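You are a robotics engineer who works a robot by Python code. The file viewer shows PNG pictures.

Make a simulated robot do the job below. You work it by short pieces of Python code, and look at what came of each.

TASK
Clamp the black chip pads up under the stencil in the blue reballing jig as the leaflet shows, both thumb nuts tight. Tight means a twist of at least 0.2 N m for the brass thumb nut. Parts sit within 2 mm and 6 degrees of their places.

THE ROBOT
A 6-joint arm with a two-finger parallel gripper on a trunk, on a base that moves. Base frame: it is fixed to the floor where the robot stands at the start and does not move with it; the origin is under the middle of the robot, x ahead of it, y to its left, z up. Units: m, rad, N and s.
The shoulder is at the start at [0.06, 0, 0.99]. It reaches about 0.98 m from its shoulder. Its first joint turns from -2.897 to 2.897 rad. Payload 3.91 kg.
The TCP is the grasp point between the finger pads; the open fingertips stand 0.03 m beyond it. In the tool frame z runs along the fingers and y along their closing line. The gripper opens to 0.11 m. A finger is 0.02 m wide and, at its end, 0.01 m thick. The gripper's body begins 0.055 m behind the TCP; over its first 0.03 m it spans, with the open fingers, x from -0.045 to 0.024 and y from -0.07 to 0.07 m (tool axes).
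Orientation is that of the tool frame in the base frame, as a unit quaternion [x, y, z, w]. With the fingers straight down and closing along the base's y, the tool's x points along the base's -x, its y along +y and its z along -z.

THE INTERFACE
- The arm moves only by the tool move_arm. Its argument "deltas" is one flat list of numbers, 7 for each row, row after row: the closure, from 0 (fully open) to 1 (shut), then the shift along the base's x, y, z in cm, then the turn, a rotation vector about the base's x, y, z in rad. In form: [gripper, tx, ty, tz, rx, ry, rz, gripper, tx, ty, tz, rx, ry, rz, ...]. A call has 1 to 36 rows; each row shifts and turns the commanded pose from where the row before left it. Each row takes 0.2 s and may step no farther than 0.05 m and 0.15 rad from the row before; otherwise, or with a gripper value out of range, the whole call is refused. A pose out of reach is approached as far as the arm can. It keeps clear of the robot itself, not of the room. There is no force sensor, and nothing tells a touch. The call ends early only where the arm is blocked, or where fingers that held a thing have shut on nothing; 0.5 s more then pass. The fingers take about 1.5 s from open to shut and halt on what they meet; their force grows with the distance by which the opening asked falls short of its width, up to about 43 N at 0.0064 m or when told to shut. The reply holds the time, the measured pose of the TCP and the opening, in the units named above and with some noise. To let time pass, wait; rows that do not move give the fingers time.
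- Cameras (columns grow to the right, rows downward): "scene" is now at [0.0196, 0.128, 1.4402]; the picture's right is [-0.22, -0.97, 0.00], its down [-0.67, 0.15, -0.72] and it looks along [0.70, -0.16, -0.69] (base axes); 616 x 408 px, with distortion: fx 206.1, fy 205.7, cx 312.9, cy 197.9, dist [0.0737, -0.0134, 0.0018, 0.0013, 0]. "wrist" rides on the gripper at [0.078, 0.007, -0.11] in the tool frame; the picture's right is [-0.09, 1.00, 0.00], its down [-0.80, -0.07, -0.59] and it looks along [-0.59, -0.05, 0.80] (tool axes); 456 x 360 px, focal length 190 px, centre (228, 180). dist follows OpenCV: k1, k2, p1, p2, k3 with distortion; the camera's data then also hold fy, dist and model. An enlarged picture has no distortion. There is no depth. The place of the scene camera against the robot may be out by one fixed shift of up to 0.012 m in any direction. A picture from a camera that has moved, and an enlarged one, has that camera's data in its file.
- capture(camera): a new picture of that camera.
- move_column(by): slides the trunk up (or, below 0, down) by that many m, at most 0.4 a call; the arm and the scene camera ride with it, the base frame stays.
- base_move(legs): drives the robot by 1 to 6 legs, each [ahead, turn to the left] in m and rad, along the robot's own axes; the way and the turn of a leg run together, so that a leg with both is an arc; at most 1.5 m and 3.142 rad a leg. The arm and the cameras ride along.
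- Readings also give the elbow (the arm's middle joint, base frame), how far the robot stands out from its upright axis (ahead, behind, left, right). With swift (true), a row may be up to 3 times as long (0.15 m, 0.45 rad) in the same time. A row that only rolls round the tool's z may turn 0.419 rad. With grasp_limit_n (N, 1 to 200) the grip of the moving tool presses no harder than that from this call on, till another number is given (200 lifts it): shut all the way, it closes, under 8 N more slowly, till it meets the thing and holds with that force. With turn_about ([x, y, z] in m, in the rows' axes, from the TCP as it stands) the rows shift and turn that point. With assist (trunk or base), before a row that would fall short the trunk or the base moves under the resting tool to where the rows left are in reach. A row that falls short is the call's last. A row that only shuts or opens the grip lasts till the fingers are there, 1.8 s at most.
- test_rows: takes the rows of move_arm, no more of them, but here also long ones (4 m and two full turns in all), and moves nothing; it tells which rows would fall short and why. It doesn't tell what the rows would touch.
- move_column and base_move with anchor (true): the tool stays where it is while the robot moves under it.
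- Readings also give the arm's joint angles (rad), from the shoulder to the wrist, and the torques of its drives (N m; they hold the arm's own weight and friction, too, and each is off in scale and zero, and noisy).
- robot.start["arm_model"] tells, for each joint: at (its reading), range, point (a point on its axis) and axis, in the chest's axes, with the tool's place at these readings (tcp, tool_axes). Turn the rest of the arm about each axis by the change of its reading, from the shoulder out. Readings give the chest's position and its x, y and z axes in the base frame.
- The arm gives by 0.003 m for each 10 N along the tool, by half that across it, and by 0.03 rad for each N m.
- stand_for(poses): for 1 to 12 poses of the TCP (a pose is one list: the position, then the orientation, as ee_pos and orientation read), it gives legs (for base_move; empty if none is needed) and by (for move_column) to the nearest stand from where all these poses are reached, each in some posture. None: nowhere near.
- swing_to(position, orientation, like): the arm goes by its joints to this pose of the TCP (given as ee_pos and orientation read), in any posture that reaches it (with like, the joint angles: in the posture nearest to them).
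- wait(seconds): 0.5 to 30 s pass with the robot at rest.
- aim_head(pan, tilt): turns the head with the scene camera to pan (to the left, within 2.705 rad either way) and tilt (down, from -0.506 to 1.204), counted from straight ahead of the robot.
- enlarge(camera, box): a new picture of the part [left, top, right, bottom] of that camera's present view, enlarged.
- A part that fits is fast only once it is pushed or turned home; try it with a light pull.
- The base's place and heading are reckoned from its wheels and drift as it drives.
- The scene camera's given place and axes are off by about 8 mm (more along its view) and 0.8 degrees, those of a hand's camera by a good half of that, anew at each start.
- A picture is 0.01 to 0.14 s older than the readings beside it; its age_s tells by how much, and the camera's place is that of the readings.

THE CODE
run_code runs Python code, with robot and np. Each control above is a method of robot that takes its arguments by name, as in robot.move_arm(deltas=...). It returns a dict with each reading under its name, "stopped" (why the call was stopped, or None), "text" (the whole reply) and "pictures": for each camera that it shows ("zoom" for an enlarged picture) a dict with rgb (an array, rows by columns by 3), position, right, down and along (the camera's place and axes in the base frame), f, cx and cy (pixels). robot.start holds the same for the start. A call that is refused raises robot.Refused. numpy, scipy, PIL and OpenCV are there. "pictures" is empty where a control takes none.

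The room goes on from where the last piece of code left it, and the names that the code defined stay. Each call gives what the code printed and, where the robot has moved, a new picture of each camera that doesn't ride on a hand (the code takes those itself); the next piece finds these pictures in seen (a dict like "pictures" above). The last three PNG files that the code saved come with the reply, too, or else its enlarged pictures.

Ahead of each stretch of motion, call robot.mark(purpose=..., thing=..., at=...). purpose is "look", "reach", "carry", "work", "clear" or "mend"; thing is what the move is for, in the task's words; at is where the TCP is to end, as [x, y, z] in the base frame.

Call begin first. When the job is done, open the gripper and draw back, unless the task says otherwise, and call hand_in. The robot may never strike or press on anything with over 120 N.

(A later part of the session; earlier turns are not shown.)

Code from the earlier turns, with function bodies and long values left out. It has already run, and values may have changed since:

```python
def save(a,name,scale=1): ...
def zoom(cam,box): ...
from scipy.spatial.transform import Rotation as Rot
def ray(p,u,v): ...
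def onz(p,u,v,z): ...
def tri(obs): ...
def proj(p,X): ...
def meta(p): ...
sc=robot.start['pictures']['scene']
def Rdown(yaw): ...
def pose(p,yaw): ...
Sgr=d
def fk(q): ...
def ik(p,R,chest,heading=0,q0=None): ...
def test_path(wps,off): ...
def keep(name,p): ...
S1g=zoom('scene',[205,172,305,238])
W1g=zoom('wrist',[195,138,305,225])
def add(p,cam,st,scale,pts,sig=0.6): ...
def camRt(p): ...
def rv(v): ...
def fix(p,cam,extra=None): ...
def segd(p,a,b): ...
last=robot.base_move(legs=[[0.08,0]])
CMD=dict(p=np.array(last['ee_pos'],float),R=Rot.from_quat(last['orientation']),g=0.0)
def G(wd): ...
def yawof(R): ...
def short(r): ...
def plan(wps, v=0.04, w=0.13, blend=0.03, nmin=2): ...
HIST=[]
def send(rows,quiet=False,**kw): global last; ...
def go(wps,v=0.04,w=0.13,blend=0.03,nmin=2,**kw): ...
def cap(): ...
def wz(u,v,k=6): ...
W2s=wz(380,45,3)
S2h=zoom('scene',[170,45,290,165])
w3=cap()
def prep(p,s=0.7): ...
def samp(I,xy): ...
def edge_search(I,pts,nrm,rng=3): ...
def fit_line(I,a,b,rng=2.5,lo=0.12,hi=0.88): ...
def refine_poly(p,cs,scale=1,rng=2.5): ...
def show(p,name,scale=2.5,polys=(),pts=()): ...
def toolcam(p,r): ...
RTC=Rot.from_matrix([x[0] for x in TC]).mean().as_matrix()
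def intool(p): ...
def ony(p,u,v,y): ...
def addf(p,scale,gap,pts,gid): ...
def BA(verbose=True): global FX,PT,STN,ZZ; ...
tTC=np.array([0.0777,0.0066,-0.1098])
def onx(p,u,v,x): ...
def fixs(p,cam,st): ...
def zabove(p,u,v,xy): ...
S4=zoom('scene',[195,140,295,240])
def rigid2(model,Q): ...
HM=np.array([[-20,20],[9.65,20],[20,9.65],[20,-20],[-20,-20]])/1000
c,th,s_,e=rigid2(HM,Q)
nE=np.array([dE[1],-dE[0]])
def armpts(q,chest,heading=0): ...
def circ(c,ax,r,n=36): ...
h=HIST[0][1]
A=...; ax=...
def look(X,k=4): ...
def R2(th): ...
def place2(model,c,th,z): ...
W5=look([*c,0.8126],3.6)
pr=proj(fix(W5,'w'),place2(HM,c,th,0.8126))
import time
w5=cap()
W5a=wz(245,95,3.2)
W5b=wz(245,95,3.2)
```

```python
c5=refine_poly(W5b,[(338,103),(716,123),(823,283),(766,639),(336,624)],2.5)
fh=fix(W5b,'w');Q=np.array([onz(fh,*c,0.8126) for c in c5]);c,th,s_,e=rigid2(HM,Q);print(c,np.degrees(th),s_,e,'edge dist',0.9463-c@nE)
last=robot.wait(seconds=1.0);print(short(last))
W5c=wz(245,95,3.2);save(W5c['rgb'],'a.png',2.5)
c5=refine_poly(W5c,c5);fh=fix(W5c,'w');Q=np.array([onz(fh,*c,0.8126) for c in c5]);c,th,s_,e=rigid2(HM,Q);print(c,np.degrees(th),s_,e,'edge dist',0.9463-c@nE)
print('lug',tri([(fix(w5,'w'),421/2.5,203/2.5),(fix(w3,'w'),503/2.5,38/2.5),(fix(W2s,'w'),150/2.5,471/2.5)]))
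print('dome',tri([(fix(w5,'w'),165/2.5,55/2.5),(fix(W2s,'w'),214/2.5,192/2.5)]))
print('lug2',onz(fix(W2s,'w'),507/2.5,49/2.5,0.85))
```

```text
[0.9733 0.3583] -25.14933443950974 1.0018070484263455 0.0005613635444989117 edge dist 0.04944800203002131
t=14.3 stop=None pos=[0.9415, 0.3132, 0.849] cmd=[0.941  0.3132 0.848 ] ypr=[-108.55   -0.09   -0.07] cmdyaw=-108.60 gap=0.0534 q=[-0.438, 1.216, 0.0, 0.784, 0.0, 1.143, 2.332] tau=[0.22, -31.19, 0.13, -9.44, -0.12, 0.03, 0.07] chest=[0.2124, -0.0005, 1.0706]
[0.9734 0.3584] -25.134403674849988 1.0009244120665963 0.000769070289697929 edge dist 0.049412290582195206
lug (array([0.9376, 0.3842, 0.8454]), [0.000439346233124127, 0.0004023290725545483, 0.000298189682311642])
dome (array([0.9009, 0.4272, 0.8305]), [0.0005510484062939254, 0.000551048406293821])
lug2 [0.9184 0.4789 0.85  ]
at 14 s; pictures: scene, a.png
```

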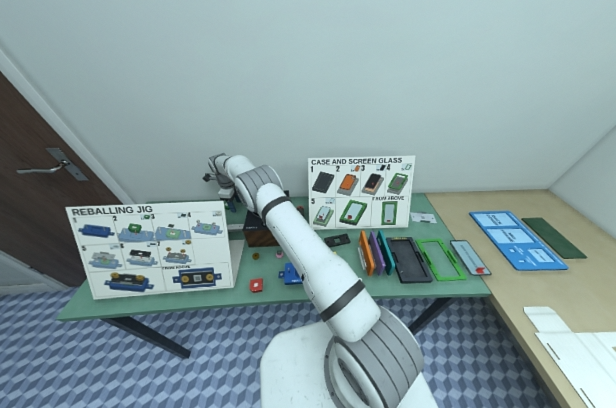

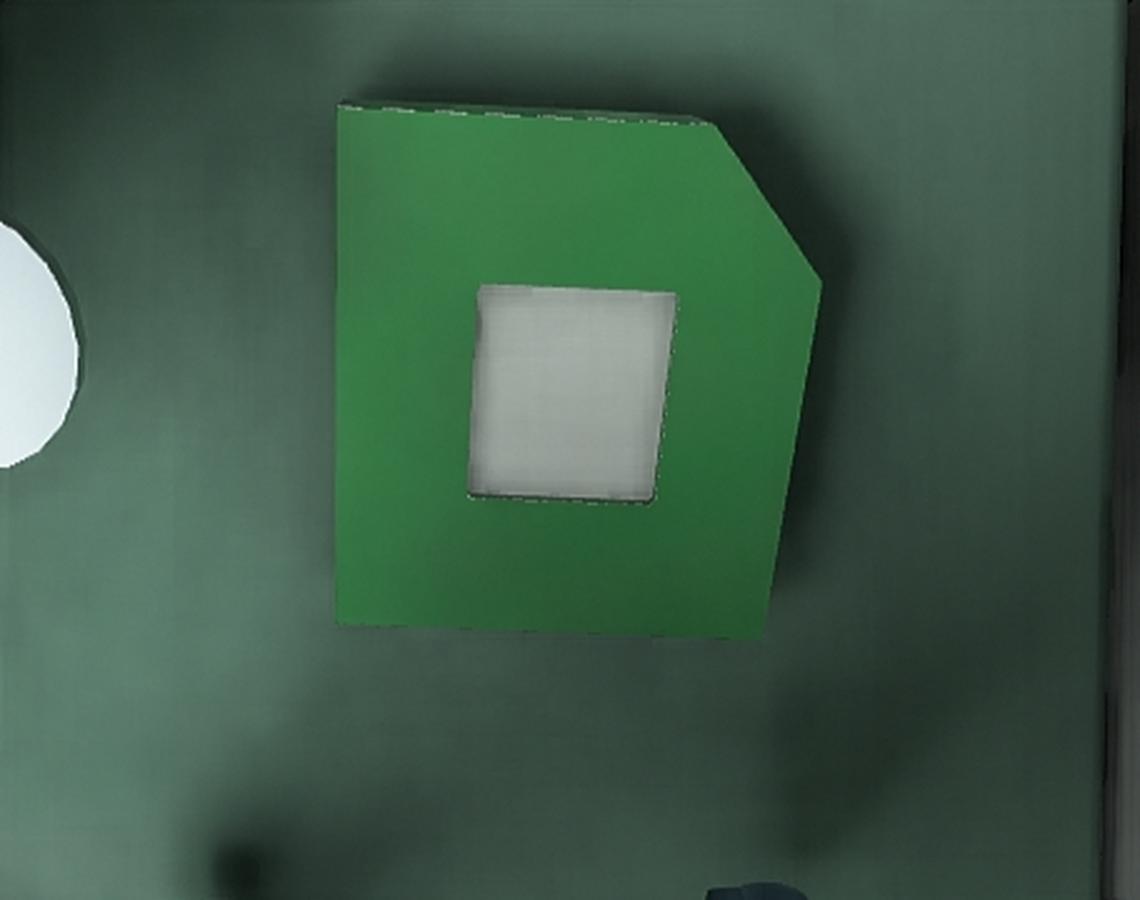

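```python
Wt=zoom('wrist',[0,255,133,360]);save(np.clip(255*(Wt['rgb']/255.)**0.6,0,255),'a.png',2.2)
save(np.clip(255*(w3['rgb'][190:,:140]/255.)**0.6,0,255),'b.png',6)
St=zoom('scene',[230,255,460,408]);save(St['rgb'],'c.png',2)
fs=fix(sc,'s')
for z in (0.83,0.78,0.7):
    print(z,[onz(fs,u,v,z)[:2] for u,v in [(335,318),(285,330),(268,345),(262,375),(262,405),(433,406)]])
```

```text
0.83 [array([0.1665, 0.0259]), array([0.17  , 0.1547]), array([0.1501, 0.1974]), array([0.101 , 0.2132]), array([0.0568, 0.215 ]), array([-0.0191, -0.1166])]
0.78 [array([0.1798, 0.0175]), array([0.1836, 0.1571]), array([0.162 , 0.2033]), array([0.1089, 0.2205]), array([0.061 , 0.2223]), array([-0.0212, -0.1368])]
0.7 [array([0.2011, 0.0042]), array([0.2054, 0.1609]), array([0.1812, 0.2128]), array([0.1215, 0.232 ]), array([0.0677, 0.2342]), array([-0.0246, -0.1691])]
at 14 s; pictures: a.png, b.png, c.png
```

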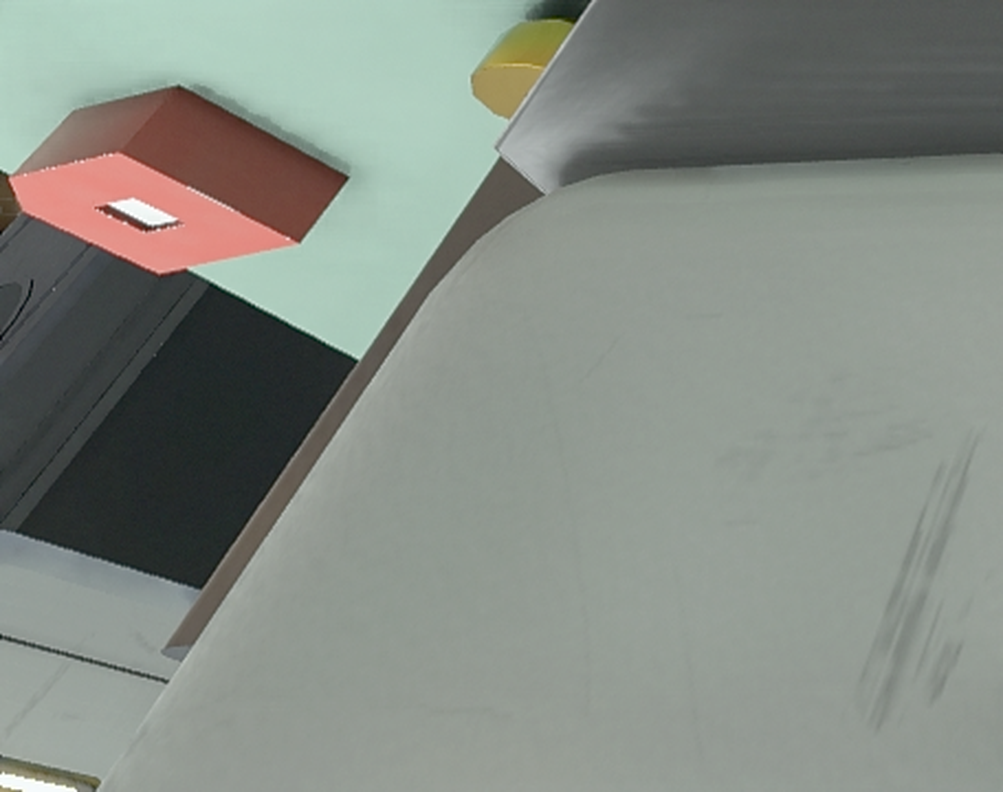

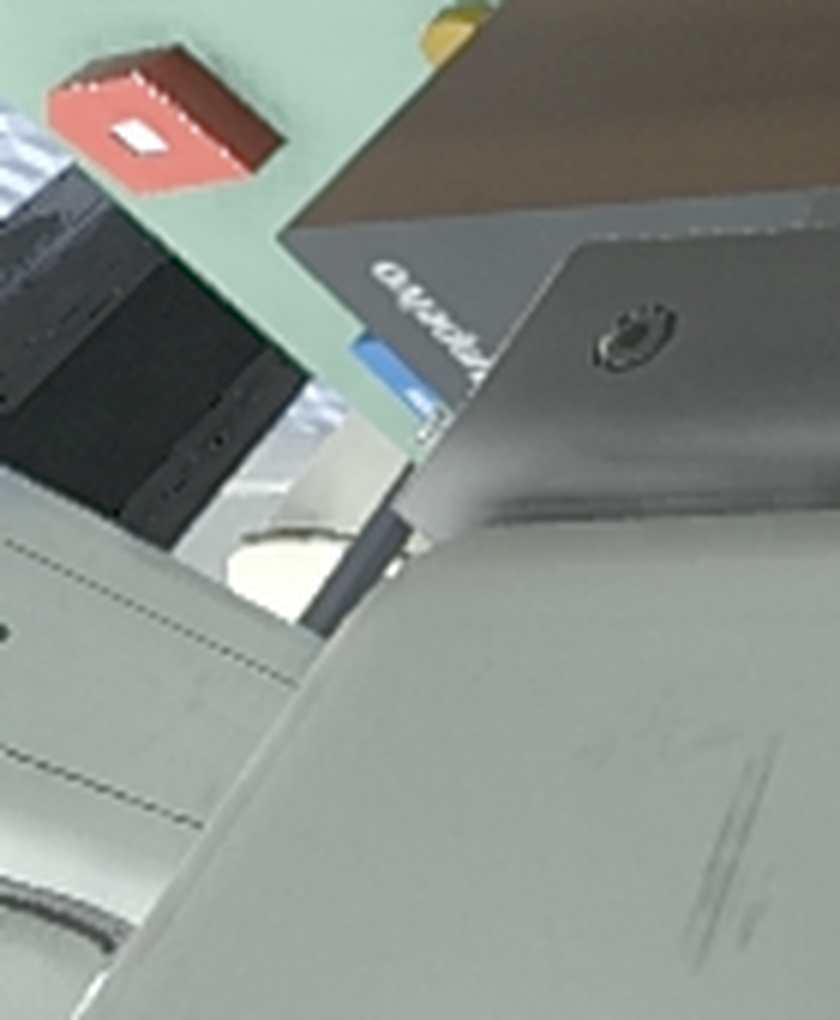

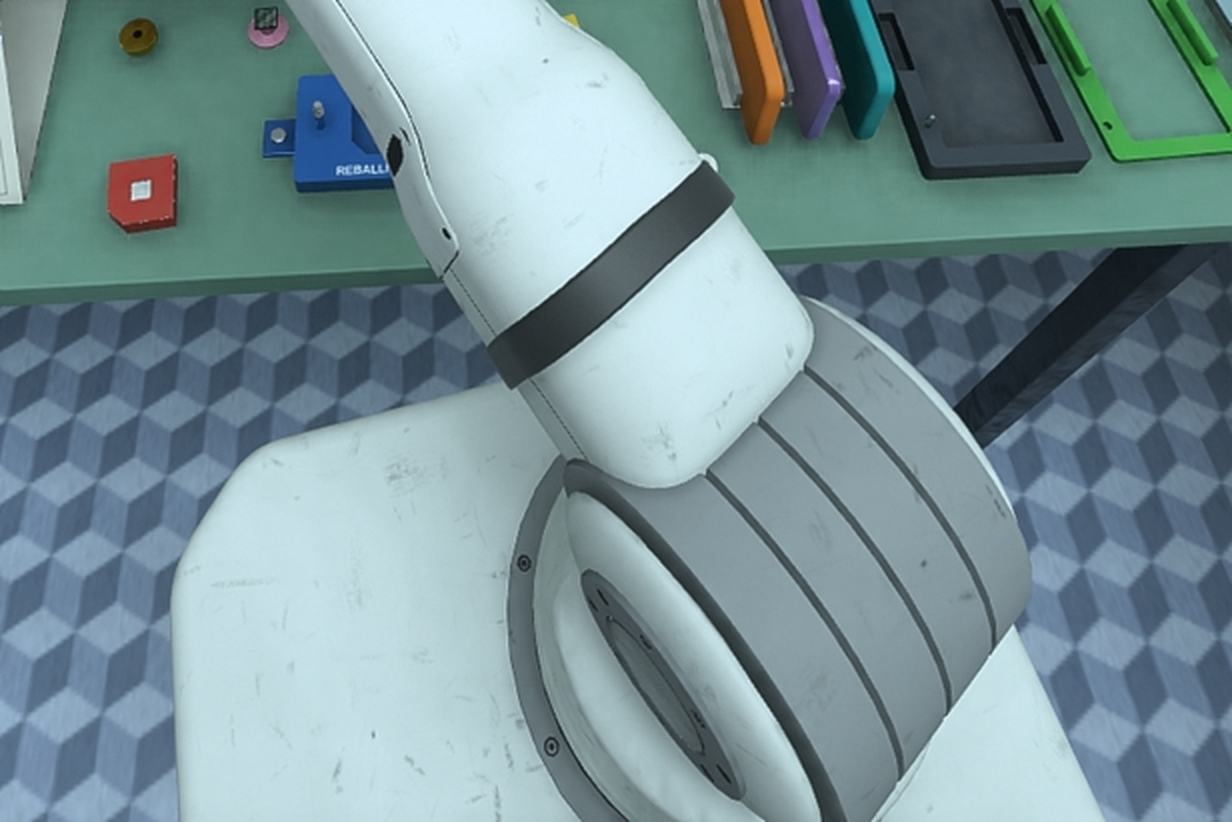

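```python
f3=fix(w3,'w')
for u,v in [(5,465),(170,552),(320,635),(5,748),(200,826),(100,880)]: print('chest front',onx(f3,u/6,190+v/6,0.38))
for xf in (0.22,0.24,0.26,0.28,0.3): print(xf,[onx(f3,u/6,190+v/6,xf)[1:] for u,v in [(75,165),(125,207),(172,258),(268,345),(308,378)]])
def Rt(yaw,tilt=0,roll=0): return Rot.from_euler('ZYX',[yaw,-tilt,roll])*Rot.from_quat([0,1,0,0])
tE=np.array([0.1726,0.985,0]);LT=np.array([0.718,0.285,1.064])
LEAF=[LT+tE*s for s in np.linspace(0,0.44,45)]
def clear(p,R,chest,heading=0):
    q,e,A=ik(p,R,np.array(chest),heading)
    df=min(min(segd(x,A[4],A[5]),segd(x,A[3],A[4]),segd(x,A[1],A[3])-0.015) for x in LEAF)
    M=R.as_matrix();body=[np.array(p)+M@[x,y,z] for x,y in [(-.045,.03),(-.045,-.03),(.026,.06),(.026,-.06),(-.026,.06),(-.026,-.06)] for z in (-0.055,-0.12)]
    cam=np.array(p)+M@[0.09,0.007,-0.125]
    return dict(q=q.round(2),err=round(e,4),forearm=round(df,3),wall=round(0.9463-max(max(b[:2]@nE for b in body),A[5][:2]@nE+0.05,cam[:2]@nE+0.025),3),cam_leaf=round(min(np.linalg.norm(cam-x) for x in LEAF),3))
for d in (0.21,0.25,0.28):
  for zc in (1.07,1.13,1.18):
    R=Rt(th,np.radians(9));p=np.r_[c,0.808]-0.03*R.as_matrix()[:,2];print(d,zc,clear(p,R,[d,0,zc]),clear(p+[-0.02,-0.03,0.15],R,[d,0,zc])['q'][3], 'jig',ik([0.565,0.085,0.85],Rt(1.39,np.radians(9)),np.array([d,0,zc]))[:2])
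```

```text
chest front [0.38   0.1293 0.8229]
chest front [0.38   0.0634 0.8228]
chest front [ 0.38   -0.0093  0.8237]
chest front [0.38  0.064 0.888]
chest front [ 0.38   -0.0132  0.8888]
chest front [0.38   0.0072 0.91  ]
0.22 [array([0.1412, 0.651 ]), array([0.1116, 0.6533]), array([0.0783, 0.6598]), array([0.0113, 0.6676]), array([-0.0176,  0.6698])]
0.24 [array([0.1472, 0.6615]), array([0.1185, 0.6637]), array([0.0861, 0.6701]), array([0.0209, 0.6776]), array([-0.0072,  0.6798])]
0.26 [array([0.1533, 0.672 ]), array([0.1254, 0.6742]), array([0.0939, 0.6803]), array([0.0305, 0.6877]), array([0.0032, 0.6897])]
0.28 [array([0.1594, 0.6825]), array([0.1322, 0.6846]), array([0.1016, 0.6906]), array([0.0401, 0.6977]), array([0.0136, 0.6997])]
0.3 [array([0.1654, 0.693 ]), array([0.1391, 0.695 ]), array([0.1094, 0.7008]), array([0.0497, 0.7077]), array([0.024 , 0.7097])]
0.21 1.07 {'q': array([-0.51,  1.4 ,  0.  ,  0.44, -0.14,  1.21,  0.99]), 'err': np.float64(0.0), 'forearm': np.float64(0.05), 'wall': np.float64(0.011), 'cam_leaf': np.float64(0.176)} 0.74 jig (array([-0.1829,  0.4488,  0.    ,  2.5596,  1.0912,  0.1656, -2.2885]), np.float64(3.4409239193109025e-10))
0.21 1.13 {'q': array([-0.51,  1.54,  0.  ,  0.3 , -0.14,  1.21,  0.99]), 'err': np.float64(0.0), 'forearm': np.float64(0.051), 'wall': np.float64(0.011), 'cam_leaf': np.float64(0.176)} 0.81 jig (array([-0.1829,  0.657 ,  0.    ,  2.5326, -0.9579, -0.1796, -0.2527]), np.float64(2.857297002081007e-10))
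0.21 1.18 {'q': array([-0.51,  1.66,  0.  ,  0.2 , -0.14,  1.19,  0.99]), 'err': np.float64(0.0054), 'forearm': np.float64(0.052), 'wall': np.float64(0.011), 'cam_leaf': np.float64(0.176)} 0.83 jig (array([-0.1829,  0.8262,  0.    ,  2.4859, -0.5818, -0.2692, -0.6379]), np.float64(7.906525722006596e-10))
0.25 1.07 {'q': array([-0.54,  1.21,  0.  ,  0.84, -0.15,  1.01,  1.05]), 'err': np.float64(0.0), 'forearm': np.float64(0.095), 'wall': np.float64(0.011), 'cam_leaf': np.float64(0.176)} 1.01 jig (array([-0.2108,  0.4515,  0.    ,  2.5656,  0.878 ,  0.1901, -2.0523]), np.float64(0.03060283411666198))
0.25 1.13 {'q': array([-0.54,  1.31,  0.  ,  0.8 , -0.16,  0.95,  1.06]), 'err': np.float64(0.0), 'forearm': np.float64(0.107), 'wall': np.float64(0.011), 'cam_leaf': np.float64(0.176)} 1.06 jig (array([-0.2099,  0.6728,  0.    ,  2.5656, -0.9046, -0.1875, -0.2856]), np.float64(0.021831651893950577))
0.25 1.18 {'q': array([-0.54,  1.41,  0.  ,  0.73, -0.16,  0.92,  1.07]), 'err': np.float64(0.0), 'forearm': np.float64(0.113), 'wall': np.float64(0.011), 'cam_leaf': np.float64(0.176)} 1.07 jig (array([-0.2107,  0.8472,  0.    ,  2.5656, -0.4367, -0.3511, -0.7634]), np.float64(0.006344724393653398))
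0.28 1.07 {'q': array([-0.56,  1.12,  0.  ,  1.03, -0.17,  0.91,  1.09]), 'err': np.float64(0.0), 'forearm': np.float64(0.116), 'wall': np.float64(0.011), 'cam_leaf': np.float64(0.176)} 1.16 jig (array([-0.2382,  0.4572,  0.    ,  2.5656,  0.7453,  0.2141, -1.8959]), np.float64(0.05470578840124905))
0.28 1.13 {'q': array([-0.56,  1.22,  0.  ,  1.  , -0.18,  0.85,  1.11]), 'err': np.float64(0.0), 'forearm': np.float64(0.128), 'wall': np.float64(0.011), 'cam_leaf': np.float64(0.176)} 1.21 jig (array([-0.2356,  0.6955,  0.    ,  2.5656, -0.9803, -0.178 , -0.189 ]), np.float64(0.04524623787046407))
0.28 1.18 {'q': array([-0.56,  1.32,  0.  ,  0.94, -0.18,  0.81,  1.12]), 'err': np.float64(0.0), 'forearm': np.float64(0.134), 'wall': np.float64(0.011), 'cam_leaf': np.float64(0.176)} 1.22 jig (array([-0.2355,  0.8822,  0.    ,  2.5656, -0.4412, -0.352 , -0.7398]), np.float64(0.028638826465766258))
at 14 s; pictures: none, as the robot has not moved
```

```python
CMD['tilt']=0.0;CMD['roll']=0.0
def state(): return np.r_[CMD['p'],CMD['yaw'],CMD['g'],CMD['tilt'],CMD['roll']]
def plan(wps,v=0.04,w=0.13,blend=0.03,nmin=2,start=None):
    K=[state() if start is None else start]
    for wp in wps:
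        wp=list(wp)+[None]*(5-len(wp));k=K[-1].copy()
        if wp[0] is not None: k[:3]=wp[0]
        for j in range(1,5):
            if wp[j] is not None: k[2+j]=wp[j]
        K.append(k)
    K=np.array(K);d=np.diff(K,axis=0)
    L=np.maximum(np.maximum(np.linalg.norm(d[:,:3],axis=1)/v,np.linalg.norm(d[:,[3,5,6]],axis=1)/w),1e-6);S=np.r_[0,np.cumsum(L)]
    def at(s):
        x=np.array([np.interp(s,S,K[:,j]) for j in range(7)])
        for i in range(1,len(K)-1):
            b=min(blend/np.mean(v),L[i-1]/2,L[i]/2)
            if abs(s-S[i])<b: x+=(d[i]/L[i]-d[i-1]/L[i-1])*(b-abs(s-S[i]))**2/(4*b)
        return x
    n=max(nmin,int(np.ceil(S[-1]+min(2,S[-1])-1e-3)))
    W=lambda n:np.minimum(1,np.minimum(np.arange(n)+1,n-np.arange(n))/3.0)
    while S[-1]*W(n).max()/W(n).sum()>1.02: n+=1
    return [at(s) for s in np.cumsum(W(n))/W(n).sum()*S[-1]]
def torows(X,x0):
    rows=[]
    for x in X:
        dr=(Rt(x[3],x[5],x[6])*Rt(x0[3],x0[5],x0[6]).inv()).as_rotvec()
        rows.append([float(np.clip(x[4],0,1))]+[float(round(a,7)) for a in np.r_[(x[:3]-x0[:3])*100,dr]]);x0=x
    return rows
def send(X,quiet=False,**kw):
    global last
    for i in range(0,len(X),36):
        ch=X[i:i+36];rows=torows(ch,state())
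        last=robot.move_arm(deltas=[x for r in rows for x in r],**kw)
        x=ch[-1];CMD.update(p=x[:3].copy(),yaw=x[3],g=x[4],tilt=x[5],roll=x[6])
        HIST.append((dict(CMD),{k:v for k,v in last.items() if k not in('pictures','text')}))
        if last['stopped']: print(last['text']);break
    if not quiet: print(short(last))
    return last
def test(X): return robot.test_rows(deltas=[x for r in torows(X[:36],state()) for x in r])['text']
def go(wps,v=0.04,w=0.13,blend=0.03,nmin=2,**kw): return send(plan(wps,v,w,blend,nmin),**kw)
def tcp(tip,yaw,tilt=0,roll=0): return np.array(tip,float)-0.03*Rt(yaw,tilt,roll).as_matrix()[:,2]
def sync():
    e=(Rot.from_quat(last['orientation'])*Rot.from_quat([0,1,0,0]).inv()).as_euler('ZYX')
    CMD['p']=np.array(last['ee_pos'],float);CMD['yaw']+=(e[0]-CMD['yaw']+np.pi)%(2*np.pi)-np.pi
tl=np.radians(7)
pg=tcp([*c,0.8083],th,tl)
robot.mark(purpose='mend',thing='green chip holder',at=[float(x) for x in pg])
last=robot.base_move(legs=[[0.04,0]],anchor=True);print(short(last))
X=plan([([0.936,0.318,0.885],np.radians(-80),None,np.radians(3)),([0.955,0.335,0.89],th-0.1,G(0.058),tl),(pg+[0,0,0.035],th,None,tl),(pg+[0,0,0.014],th,None,tl)],v=0.02,blend=0.015)
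print(test(X),len(X))
r=send(X)
W6=look([*c,0.8126],3.6);pr=proj(fix(W6,'w'),place2(HM,c,th,0.8126));show(W6,'a.png',2.5,[pr])
```

```text
t=15.9 stop=None pos=[0.9416, 0.3122, 0.8467] cmd=[0.941  0.3132 0.848 ] ypr=[-108.55   -0.09   -0.07] cmdyaw=-108.60 gap=0.0534 q=[-0.461, 1.091, 0.0, 1.051, 0.0, 1.0, 2.356] tau=[0.26, -29.68, -0.02, -9.16, -0.05, 0.15, 0.03] chest=[0.251, 0.0008, 1.0707]
every row is in reach 16
t=19.5 stop=None pos=[0.97, 0.3608, 0.8525] cmd=[0.9701 0.36   0.8521] ypr=[-25.44  -6.98  -0.19] cmdyaw=-25.13 gap=0.056 q=[-0.529, 1.204, 0.0, 0.805, -0.117, 1.072, 1.025] tau=[0.38, -31.02, 0.11, -9.51, -0.22, -0.09, 0.12] chest=[0.2506, 0.0008, 1.0707]
at 19 s; pictures: scene, a.png
```

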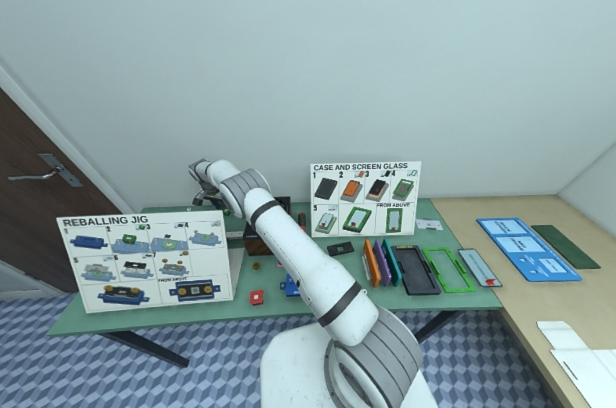

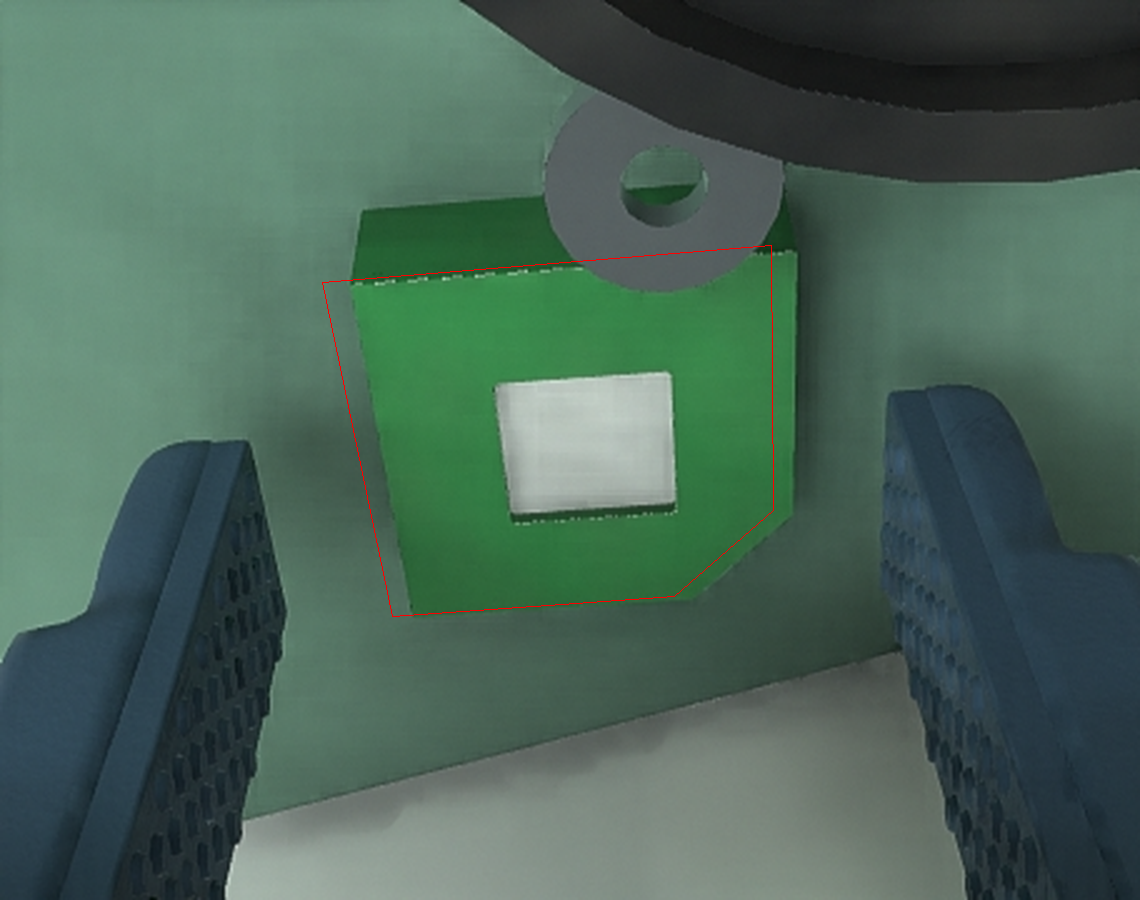

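```python
def viacmd(p,cmd=None):
    cmd=cmd or CMD;M=Rt(cmd['yaw'],cmd['tilt'],cmd['roll']).as_matrix();R=M@RTC
    q=dict(p);q.update(position=cmd['p']+M@tTC,right=R[:,0],down=R[:,1],along=R[:,2]);return fix(q,'w')
def fit4(pc,model,uv,z0):
    Q=np.array([onz(pc,*a,z0) for a in uv]);c_,th_,s_,e=rigid2(model,Q)
    z=pc['position'][2]+(z0-pc['position'][2])/s_
    Q=np.array([onz(pc,*a,z) for a in uv]);c2,th2,_,e=rigid2(model,Q)
    print('at z0: c',c_,'yaw %.2f'%np.degrees(th_),'scale %.4f'%s_,'| by scale: c',c2,'z %.4f'%z,'resid %.5f'%e)
    return c_,th_,c2,z
c6=refine_poly(W6,[(797,250),(793,516),(696,598),(412,614),(352,284)],2.5)
c,th,c2,z=fit4(viacmd(W6),HM,c6,0.8126)
pg=tcp([*((c+c2)/2),(z+0.8126)/2-0.0043],th,tl);print(pg)
robot.mark(purpose='reach',thing='green chip holder',at=[float(x) for x in pg])
r=go([(pg,th,G(0.049))],v=0.008)
W7=look([*c,0.8126],3.6);pr=proj(viacmd(W7),place2(HM,c,th,0.8126));show(W7,'a.png',2.5,[pr])
```

```text
at z0: c [0.9748 0.3594] yaw -25.40 scale 1.0057 | by scale: c [0.9743 0.3597] z 0.8134 resid 0.00009
[0.9712 0.3611 0.8385]
t=20.7 stop=None pos=[0.9715, 0.3617, 0.8391] cmd=[0.9712 0.3611 0.8385] ypr=[-25.44  -6.98  -0.19] cmdyaw=-25.40 gap=0.0494 q=[-0.529, 1.23, 0.0, 0.785, -0.117, 1.063, 1.026] tau=[0.53, -31.51, 0.07, -8.91, -0.17, 0.04, 0.05] chest=[0.2505, 0.0008, 1.0707]
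at 21 s; pictures: scene, a.png
```

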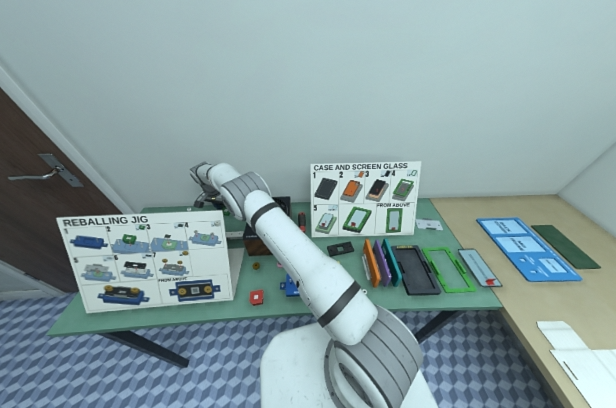

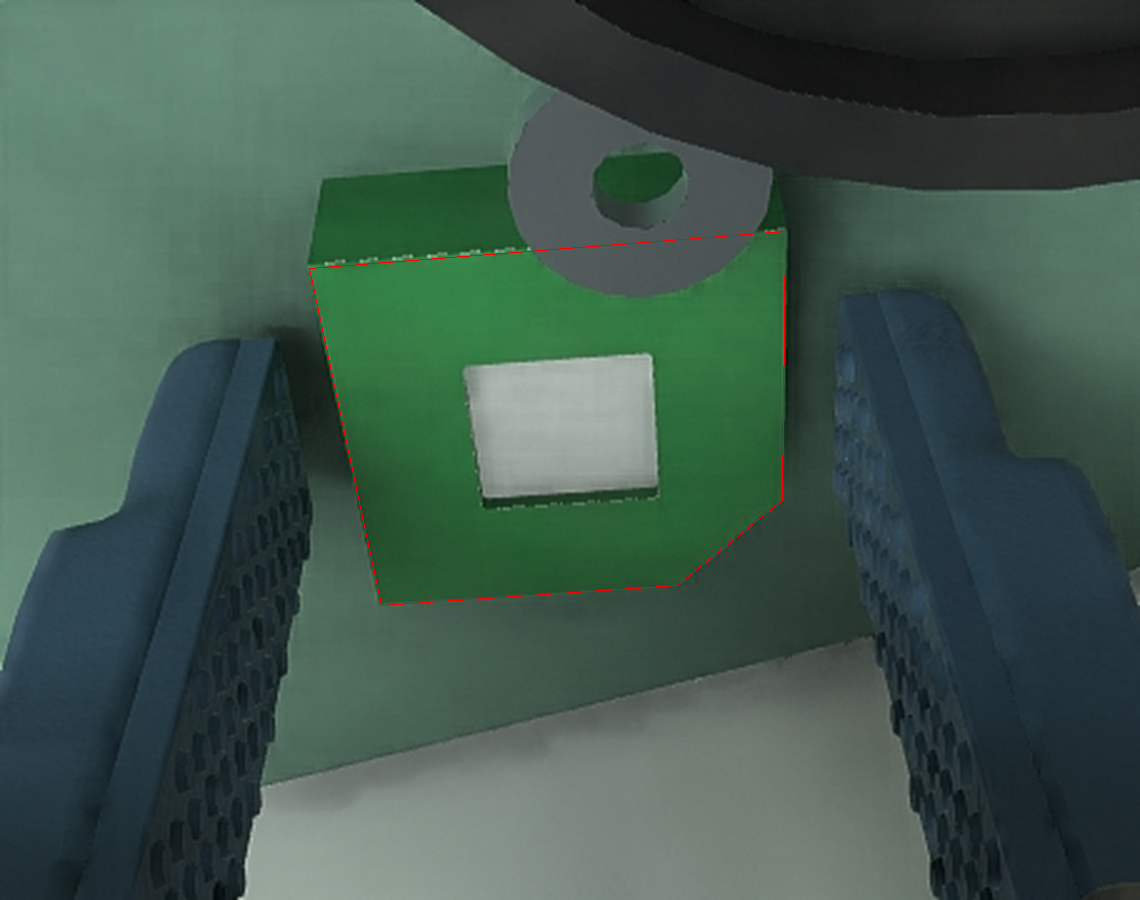

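```python
def grip(g,**kw):
    x=state();x[4]=g;return send([x],**kw)
r=grip(1.0,grasp_limit_n=25)
W8=wz(232,157,3.6);cmd8=dict(CMD);show(W8,'a.png',2.5,[proj(viacmd(W8),place2(HM,c,th,0.8126))])
robot.mark(purpose='carry',thing='green chip holder',at=[0.565,0.081,0.848])
if 0.035<r['finger_gap']<0.042:
    r=go([(CMD['p']+[0,0,0.07],),([0.92,0.31,1.0],)],v=0.03)
    W9=wz(232,157,3.6);save(W9['rgb'],'b.png',2.5)
    w9=cap();save(w9['rgb'],'c.png',2.5)
```

```text
t=21.6 stop=None pos=[0.9719, 0.3616, 0.8389] cmd=[0.9712 0.3611 0.8385] ypr=[-25.44  -6.98  -0.19] cmdyaw=-25.40 gap=0.0395 q=[-0.529, 1.234, 0.0, 0.782, -0.115, 1.065, 1.025] tau=[0.2, -30.61, 0.07, -9.32, -0.21, -0.01, 0.07] chest=[0.2505, 0.0007, 1.0707]
t=23.8 stop=None pos=[0.9201, 0.3097, 1.0004] cmd=[0.92 0.31 1.  ] ypr=[-25.45  -6.95  -0.08] cmdyaw=-25.40 gap=0.0395 q=[-0.501, 0.81, 0.0, 1.178, -0.112, 1.086, 0.993] tau=[-0.31, -27.45, 0.07, -9.31, -0.26, 0.05, 0.12] chest=[0.2505, 0.0007, 1.0707]
at 24 s; pictures: scene, a.png, b.png, c.png
```

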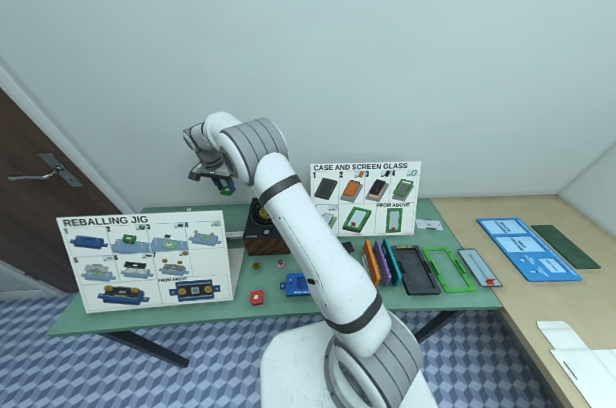

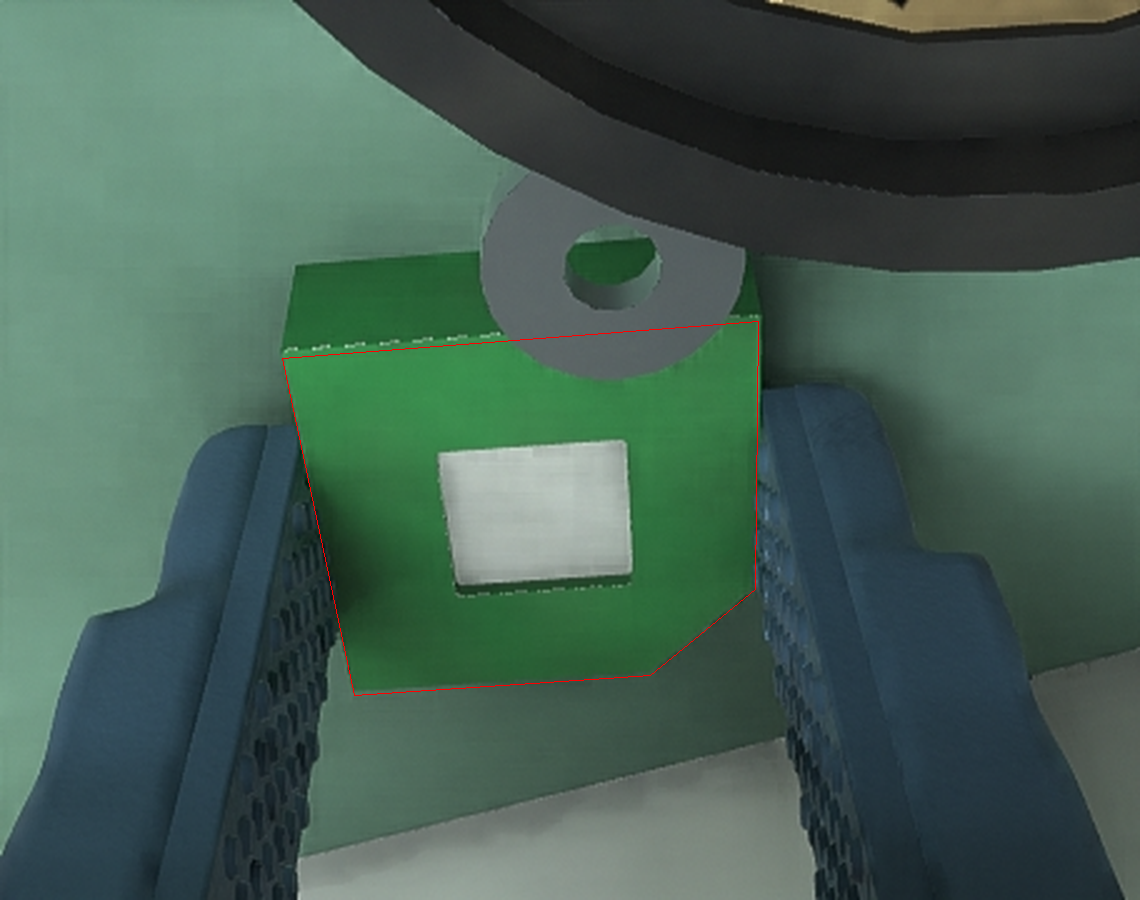

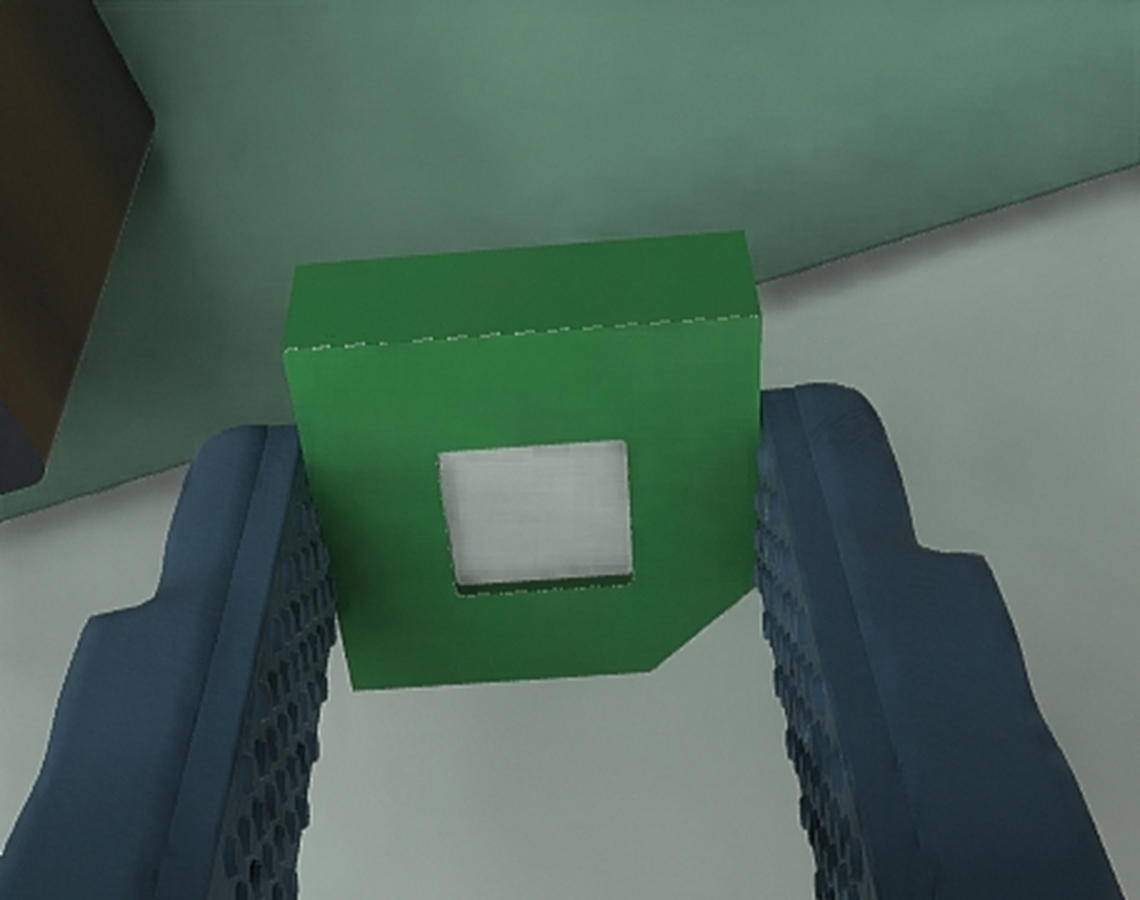

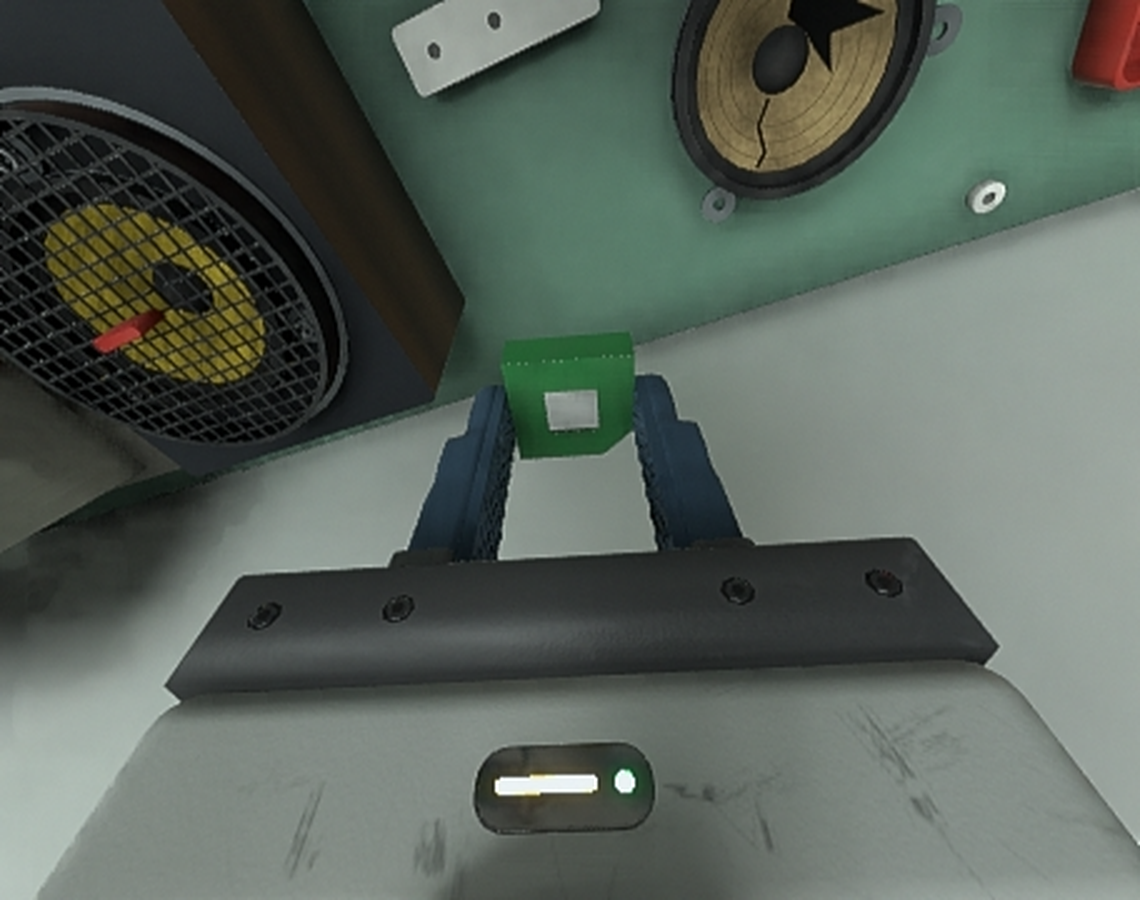

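```python
W9s=wz(400,55,3.2);save(W9s['rgb'],'a.png',2.5);cmd9=dict(CMD)
robot.mark(purpose='carry',thing='green chip holder',at=[0.565,0.081,0.848])
yj=np.radians(-10.3)
r=go([([0.86,0.19,1.04],np.radians(15)),([0.705,0.078,1.02],yj+np.pi/2)],v=0.04,blend=0.06)
if not r['stopped']:
    last=robot.base_move(legs=[[-0.14,0]]);print(short(last))
    last=robot.move_column(by=-0.08);print(short(last))
    sync()
w10=cap();save(w10['rgb'],'b.png',2.5)
W10=look([0.565,0.081,0.82],2.4);show(W10,'c.png',2.5,[proj(fix(W10,'w'),[PT[n] for n in ['pk_farL','pk_ch2','pk_ch1','pk_nearR','pk_farR']])],proj(fix(W10,'w'),[PT['studL_top'],PT['studR_top']]))
```

```text
t=27.5 stop=None pos=[0.7036, 0.078, 1.0197] cmd=[0.705 0.078 1.02 ] ypr=[79.76 -6.68 -0.05] cmdyaw=79.70 gap=0.0395 q=[-0.14, 0.169, 0.0, 2.187, 0.164, 0.757, -1.37] tau=[0.22, -13.14, 0.15, -8.22, -0.1, 0.11, 0.12] chest=[0.2502, -0.0, 1.0701]
t=29.2 stop=None pos=[0.563, 0.0798, 1.0196] cmd=[0.705 0.078 1.02 ] ypr=[79.69 -6.68 -0.05] cmdyaw=79.70 gap=0.0395 q=[-0.14, 0.171, 0.0, 2.185, 0.164, 0.756, -1.368] tau=[0.16, -13.7, 0.15, -7.65, -0.01, -0.07, 0.09] chest=[0.1082, 0.0012, 1.0704]
t=30.7 stop=None pos=[0.5633, 0.0797, 0.9395] cmd=[0.705 0.078 1.02 ] ypr=[79.68 -6.59  0.03] cmdyaw=79.70 gap=0.0395 q=[-0.14, 0.169, 0.0, 2.185, 0.162, 0.757, -1.368] tau=[0.15, -13.49, 0.1, -7.71, 0.1, -0.03, 0.05] chest=[0.1104, 0.0002, 0.99]
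at 31 s; pictures: scene, a.png, b.png, c.png
```

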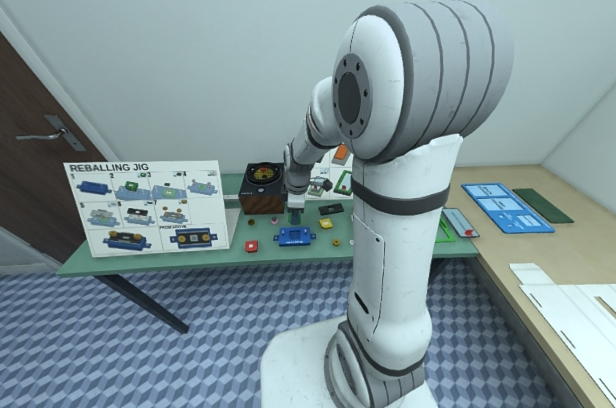

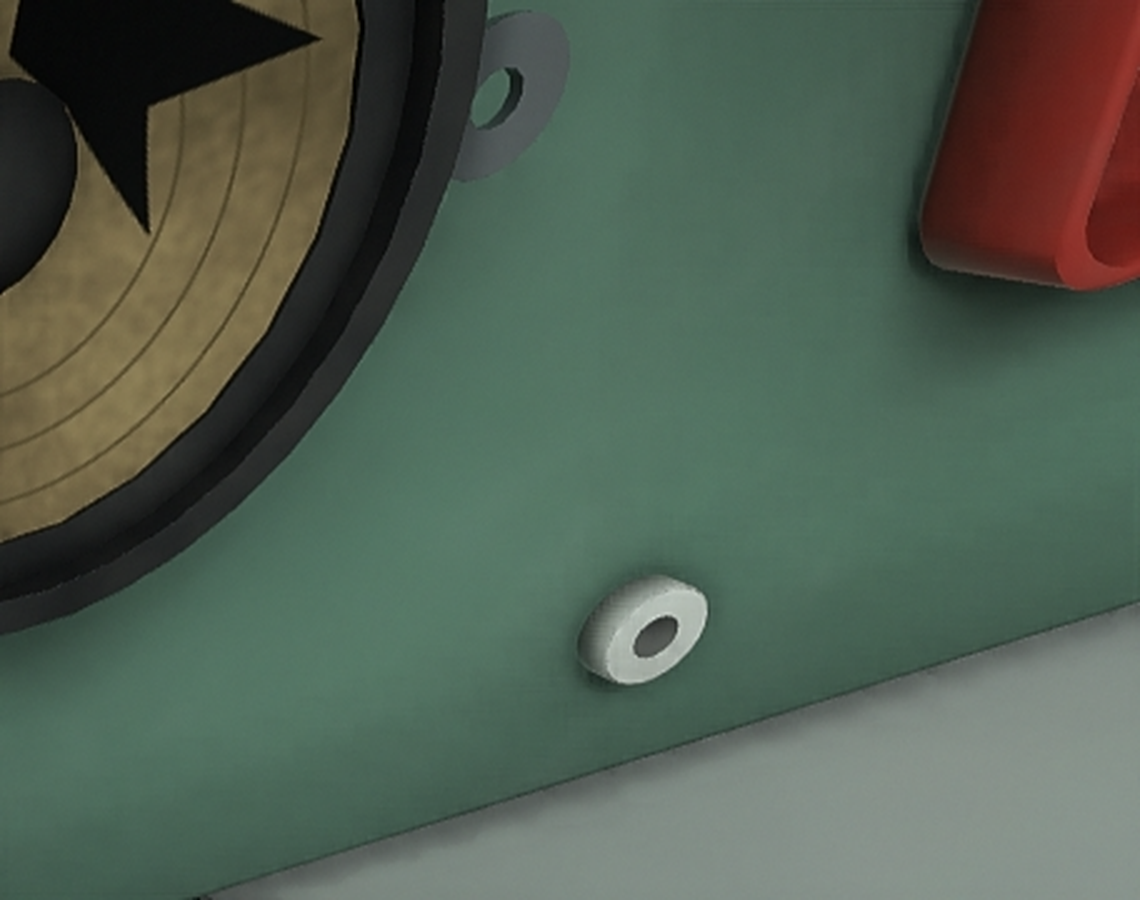

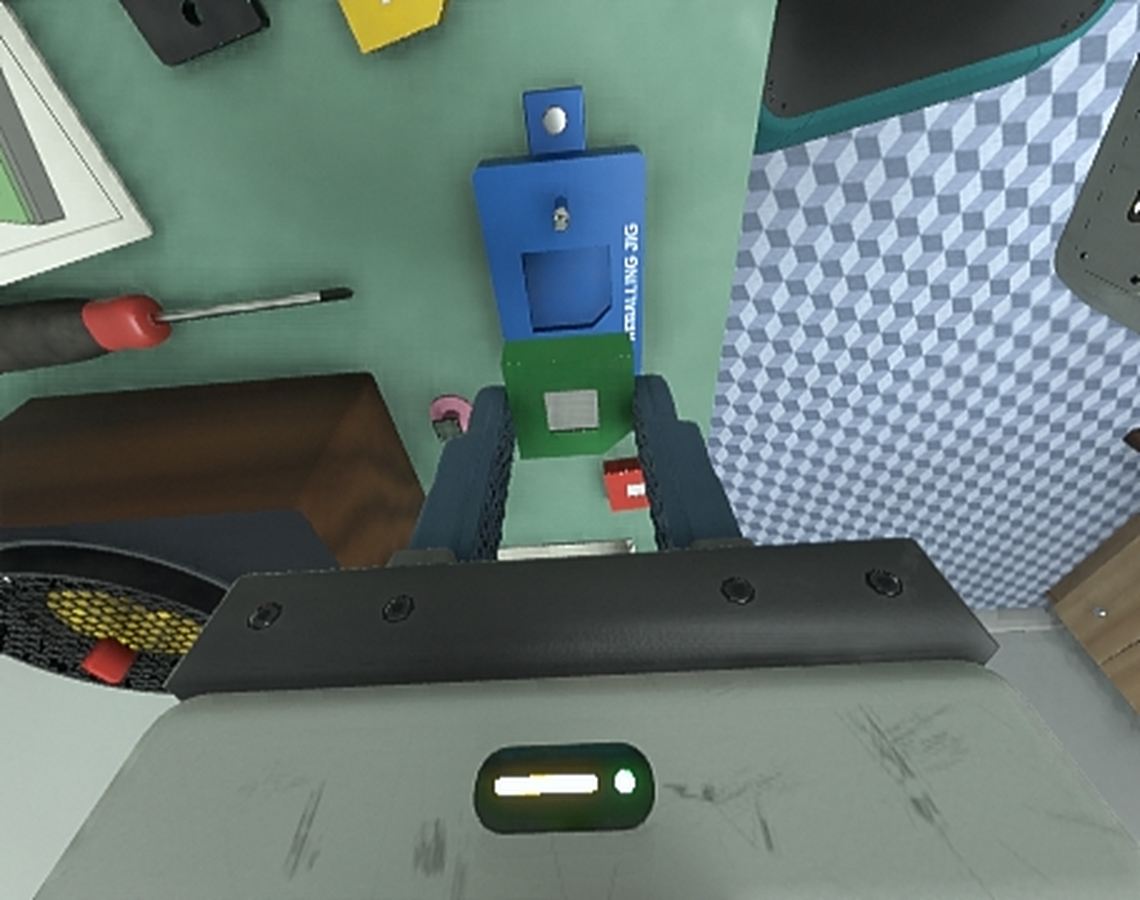

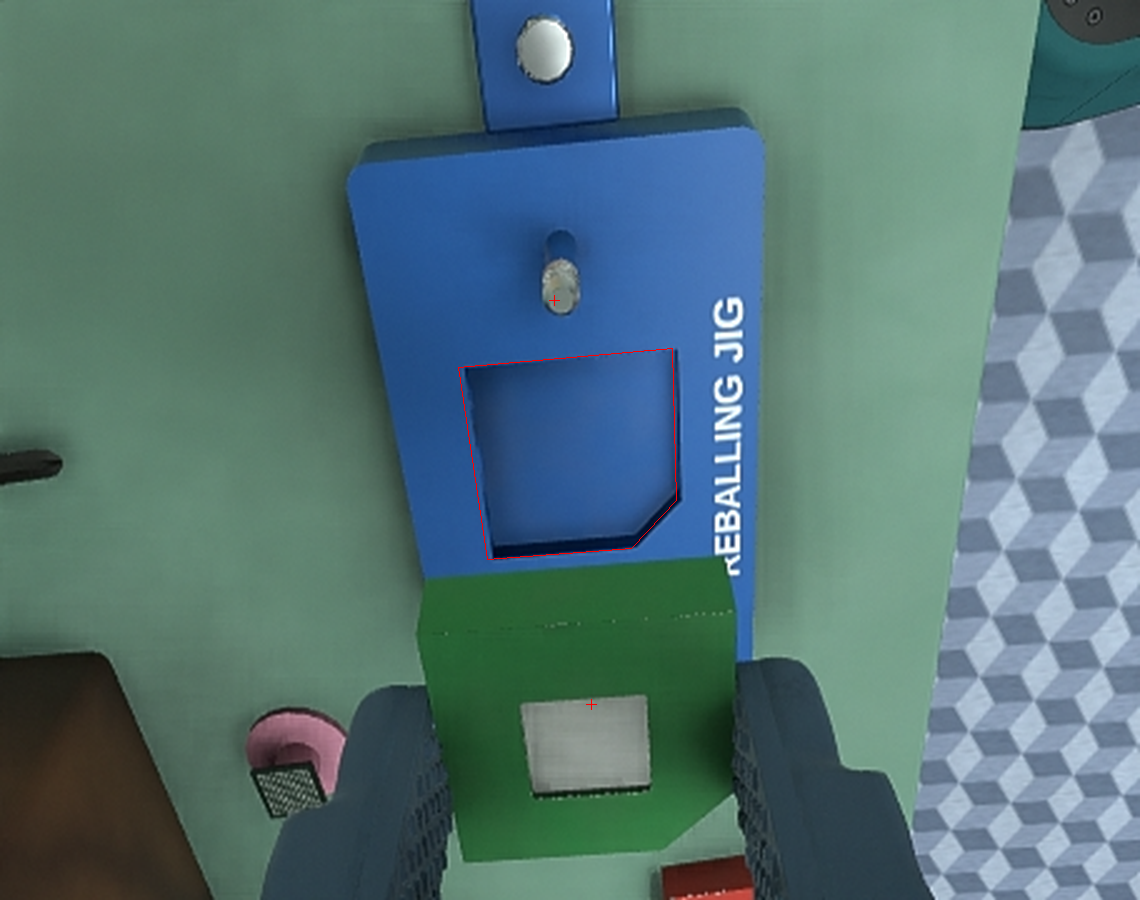

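```python
cmd10=dict(CMD);st10=dict(last)
W10p=wz(227,106,5);W10c=wz(180,165,6);W10h=wz(228,158,5)
save(W10p['rgb'],'a.png',2.5);save(W10c['rgb'],'b.png',2.5);save(W10h['rgb'],'c.png',2.5)
```

```text
at 31 s; pictures: a.png, b.png, c.png
```

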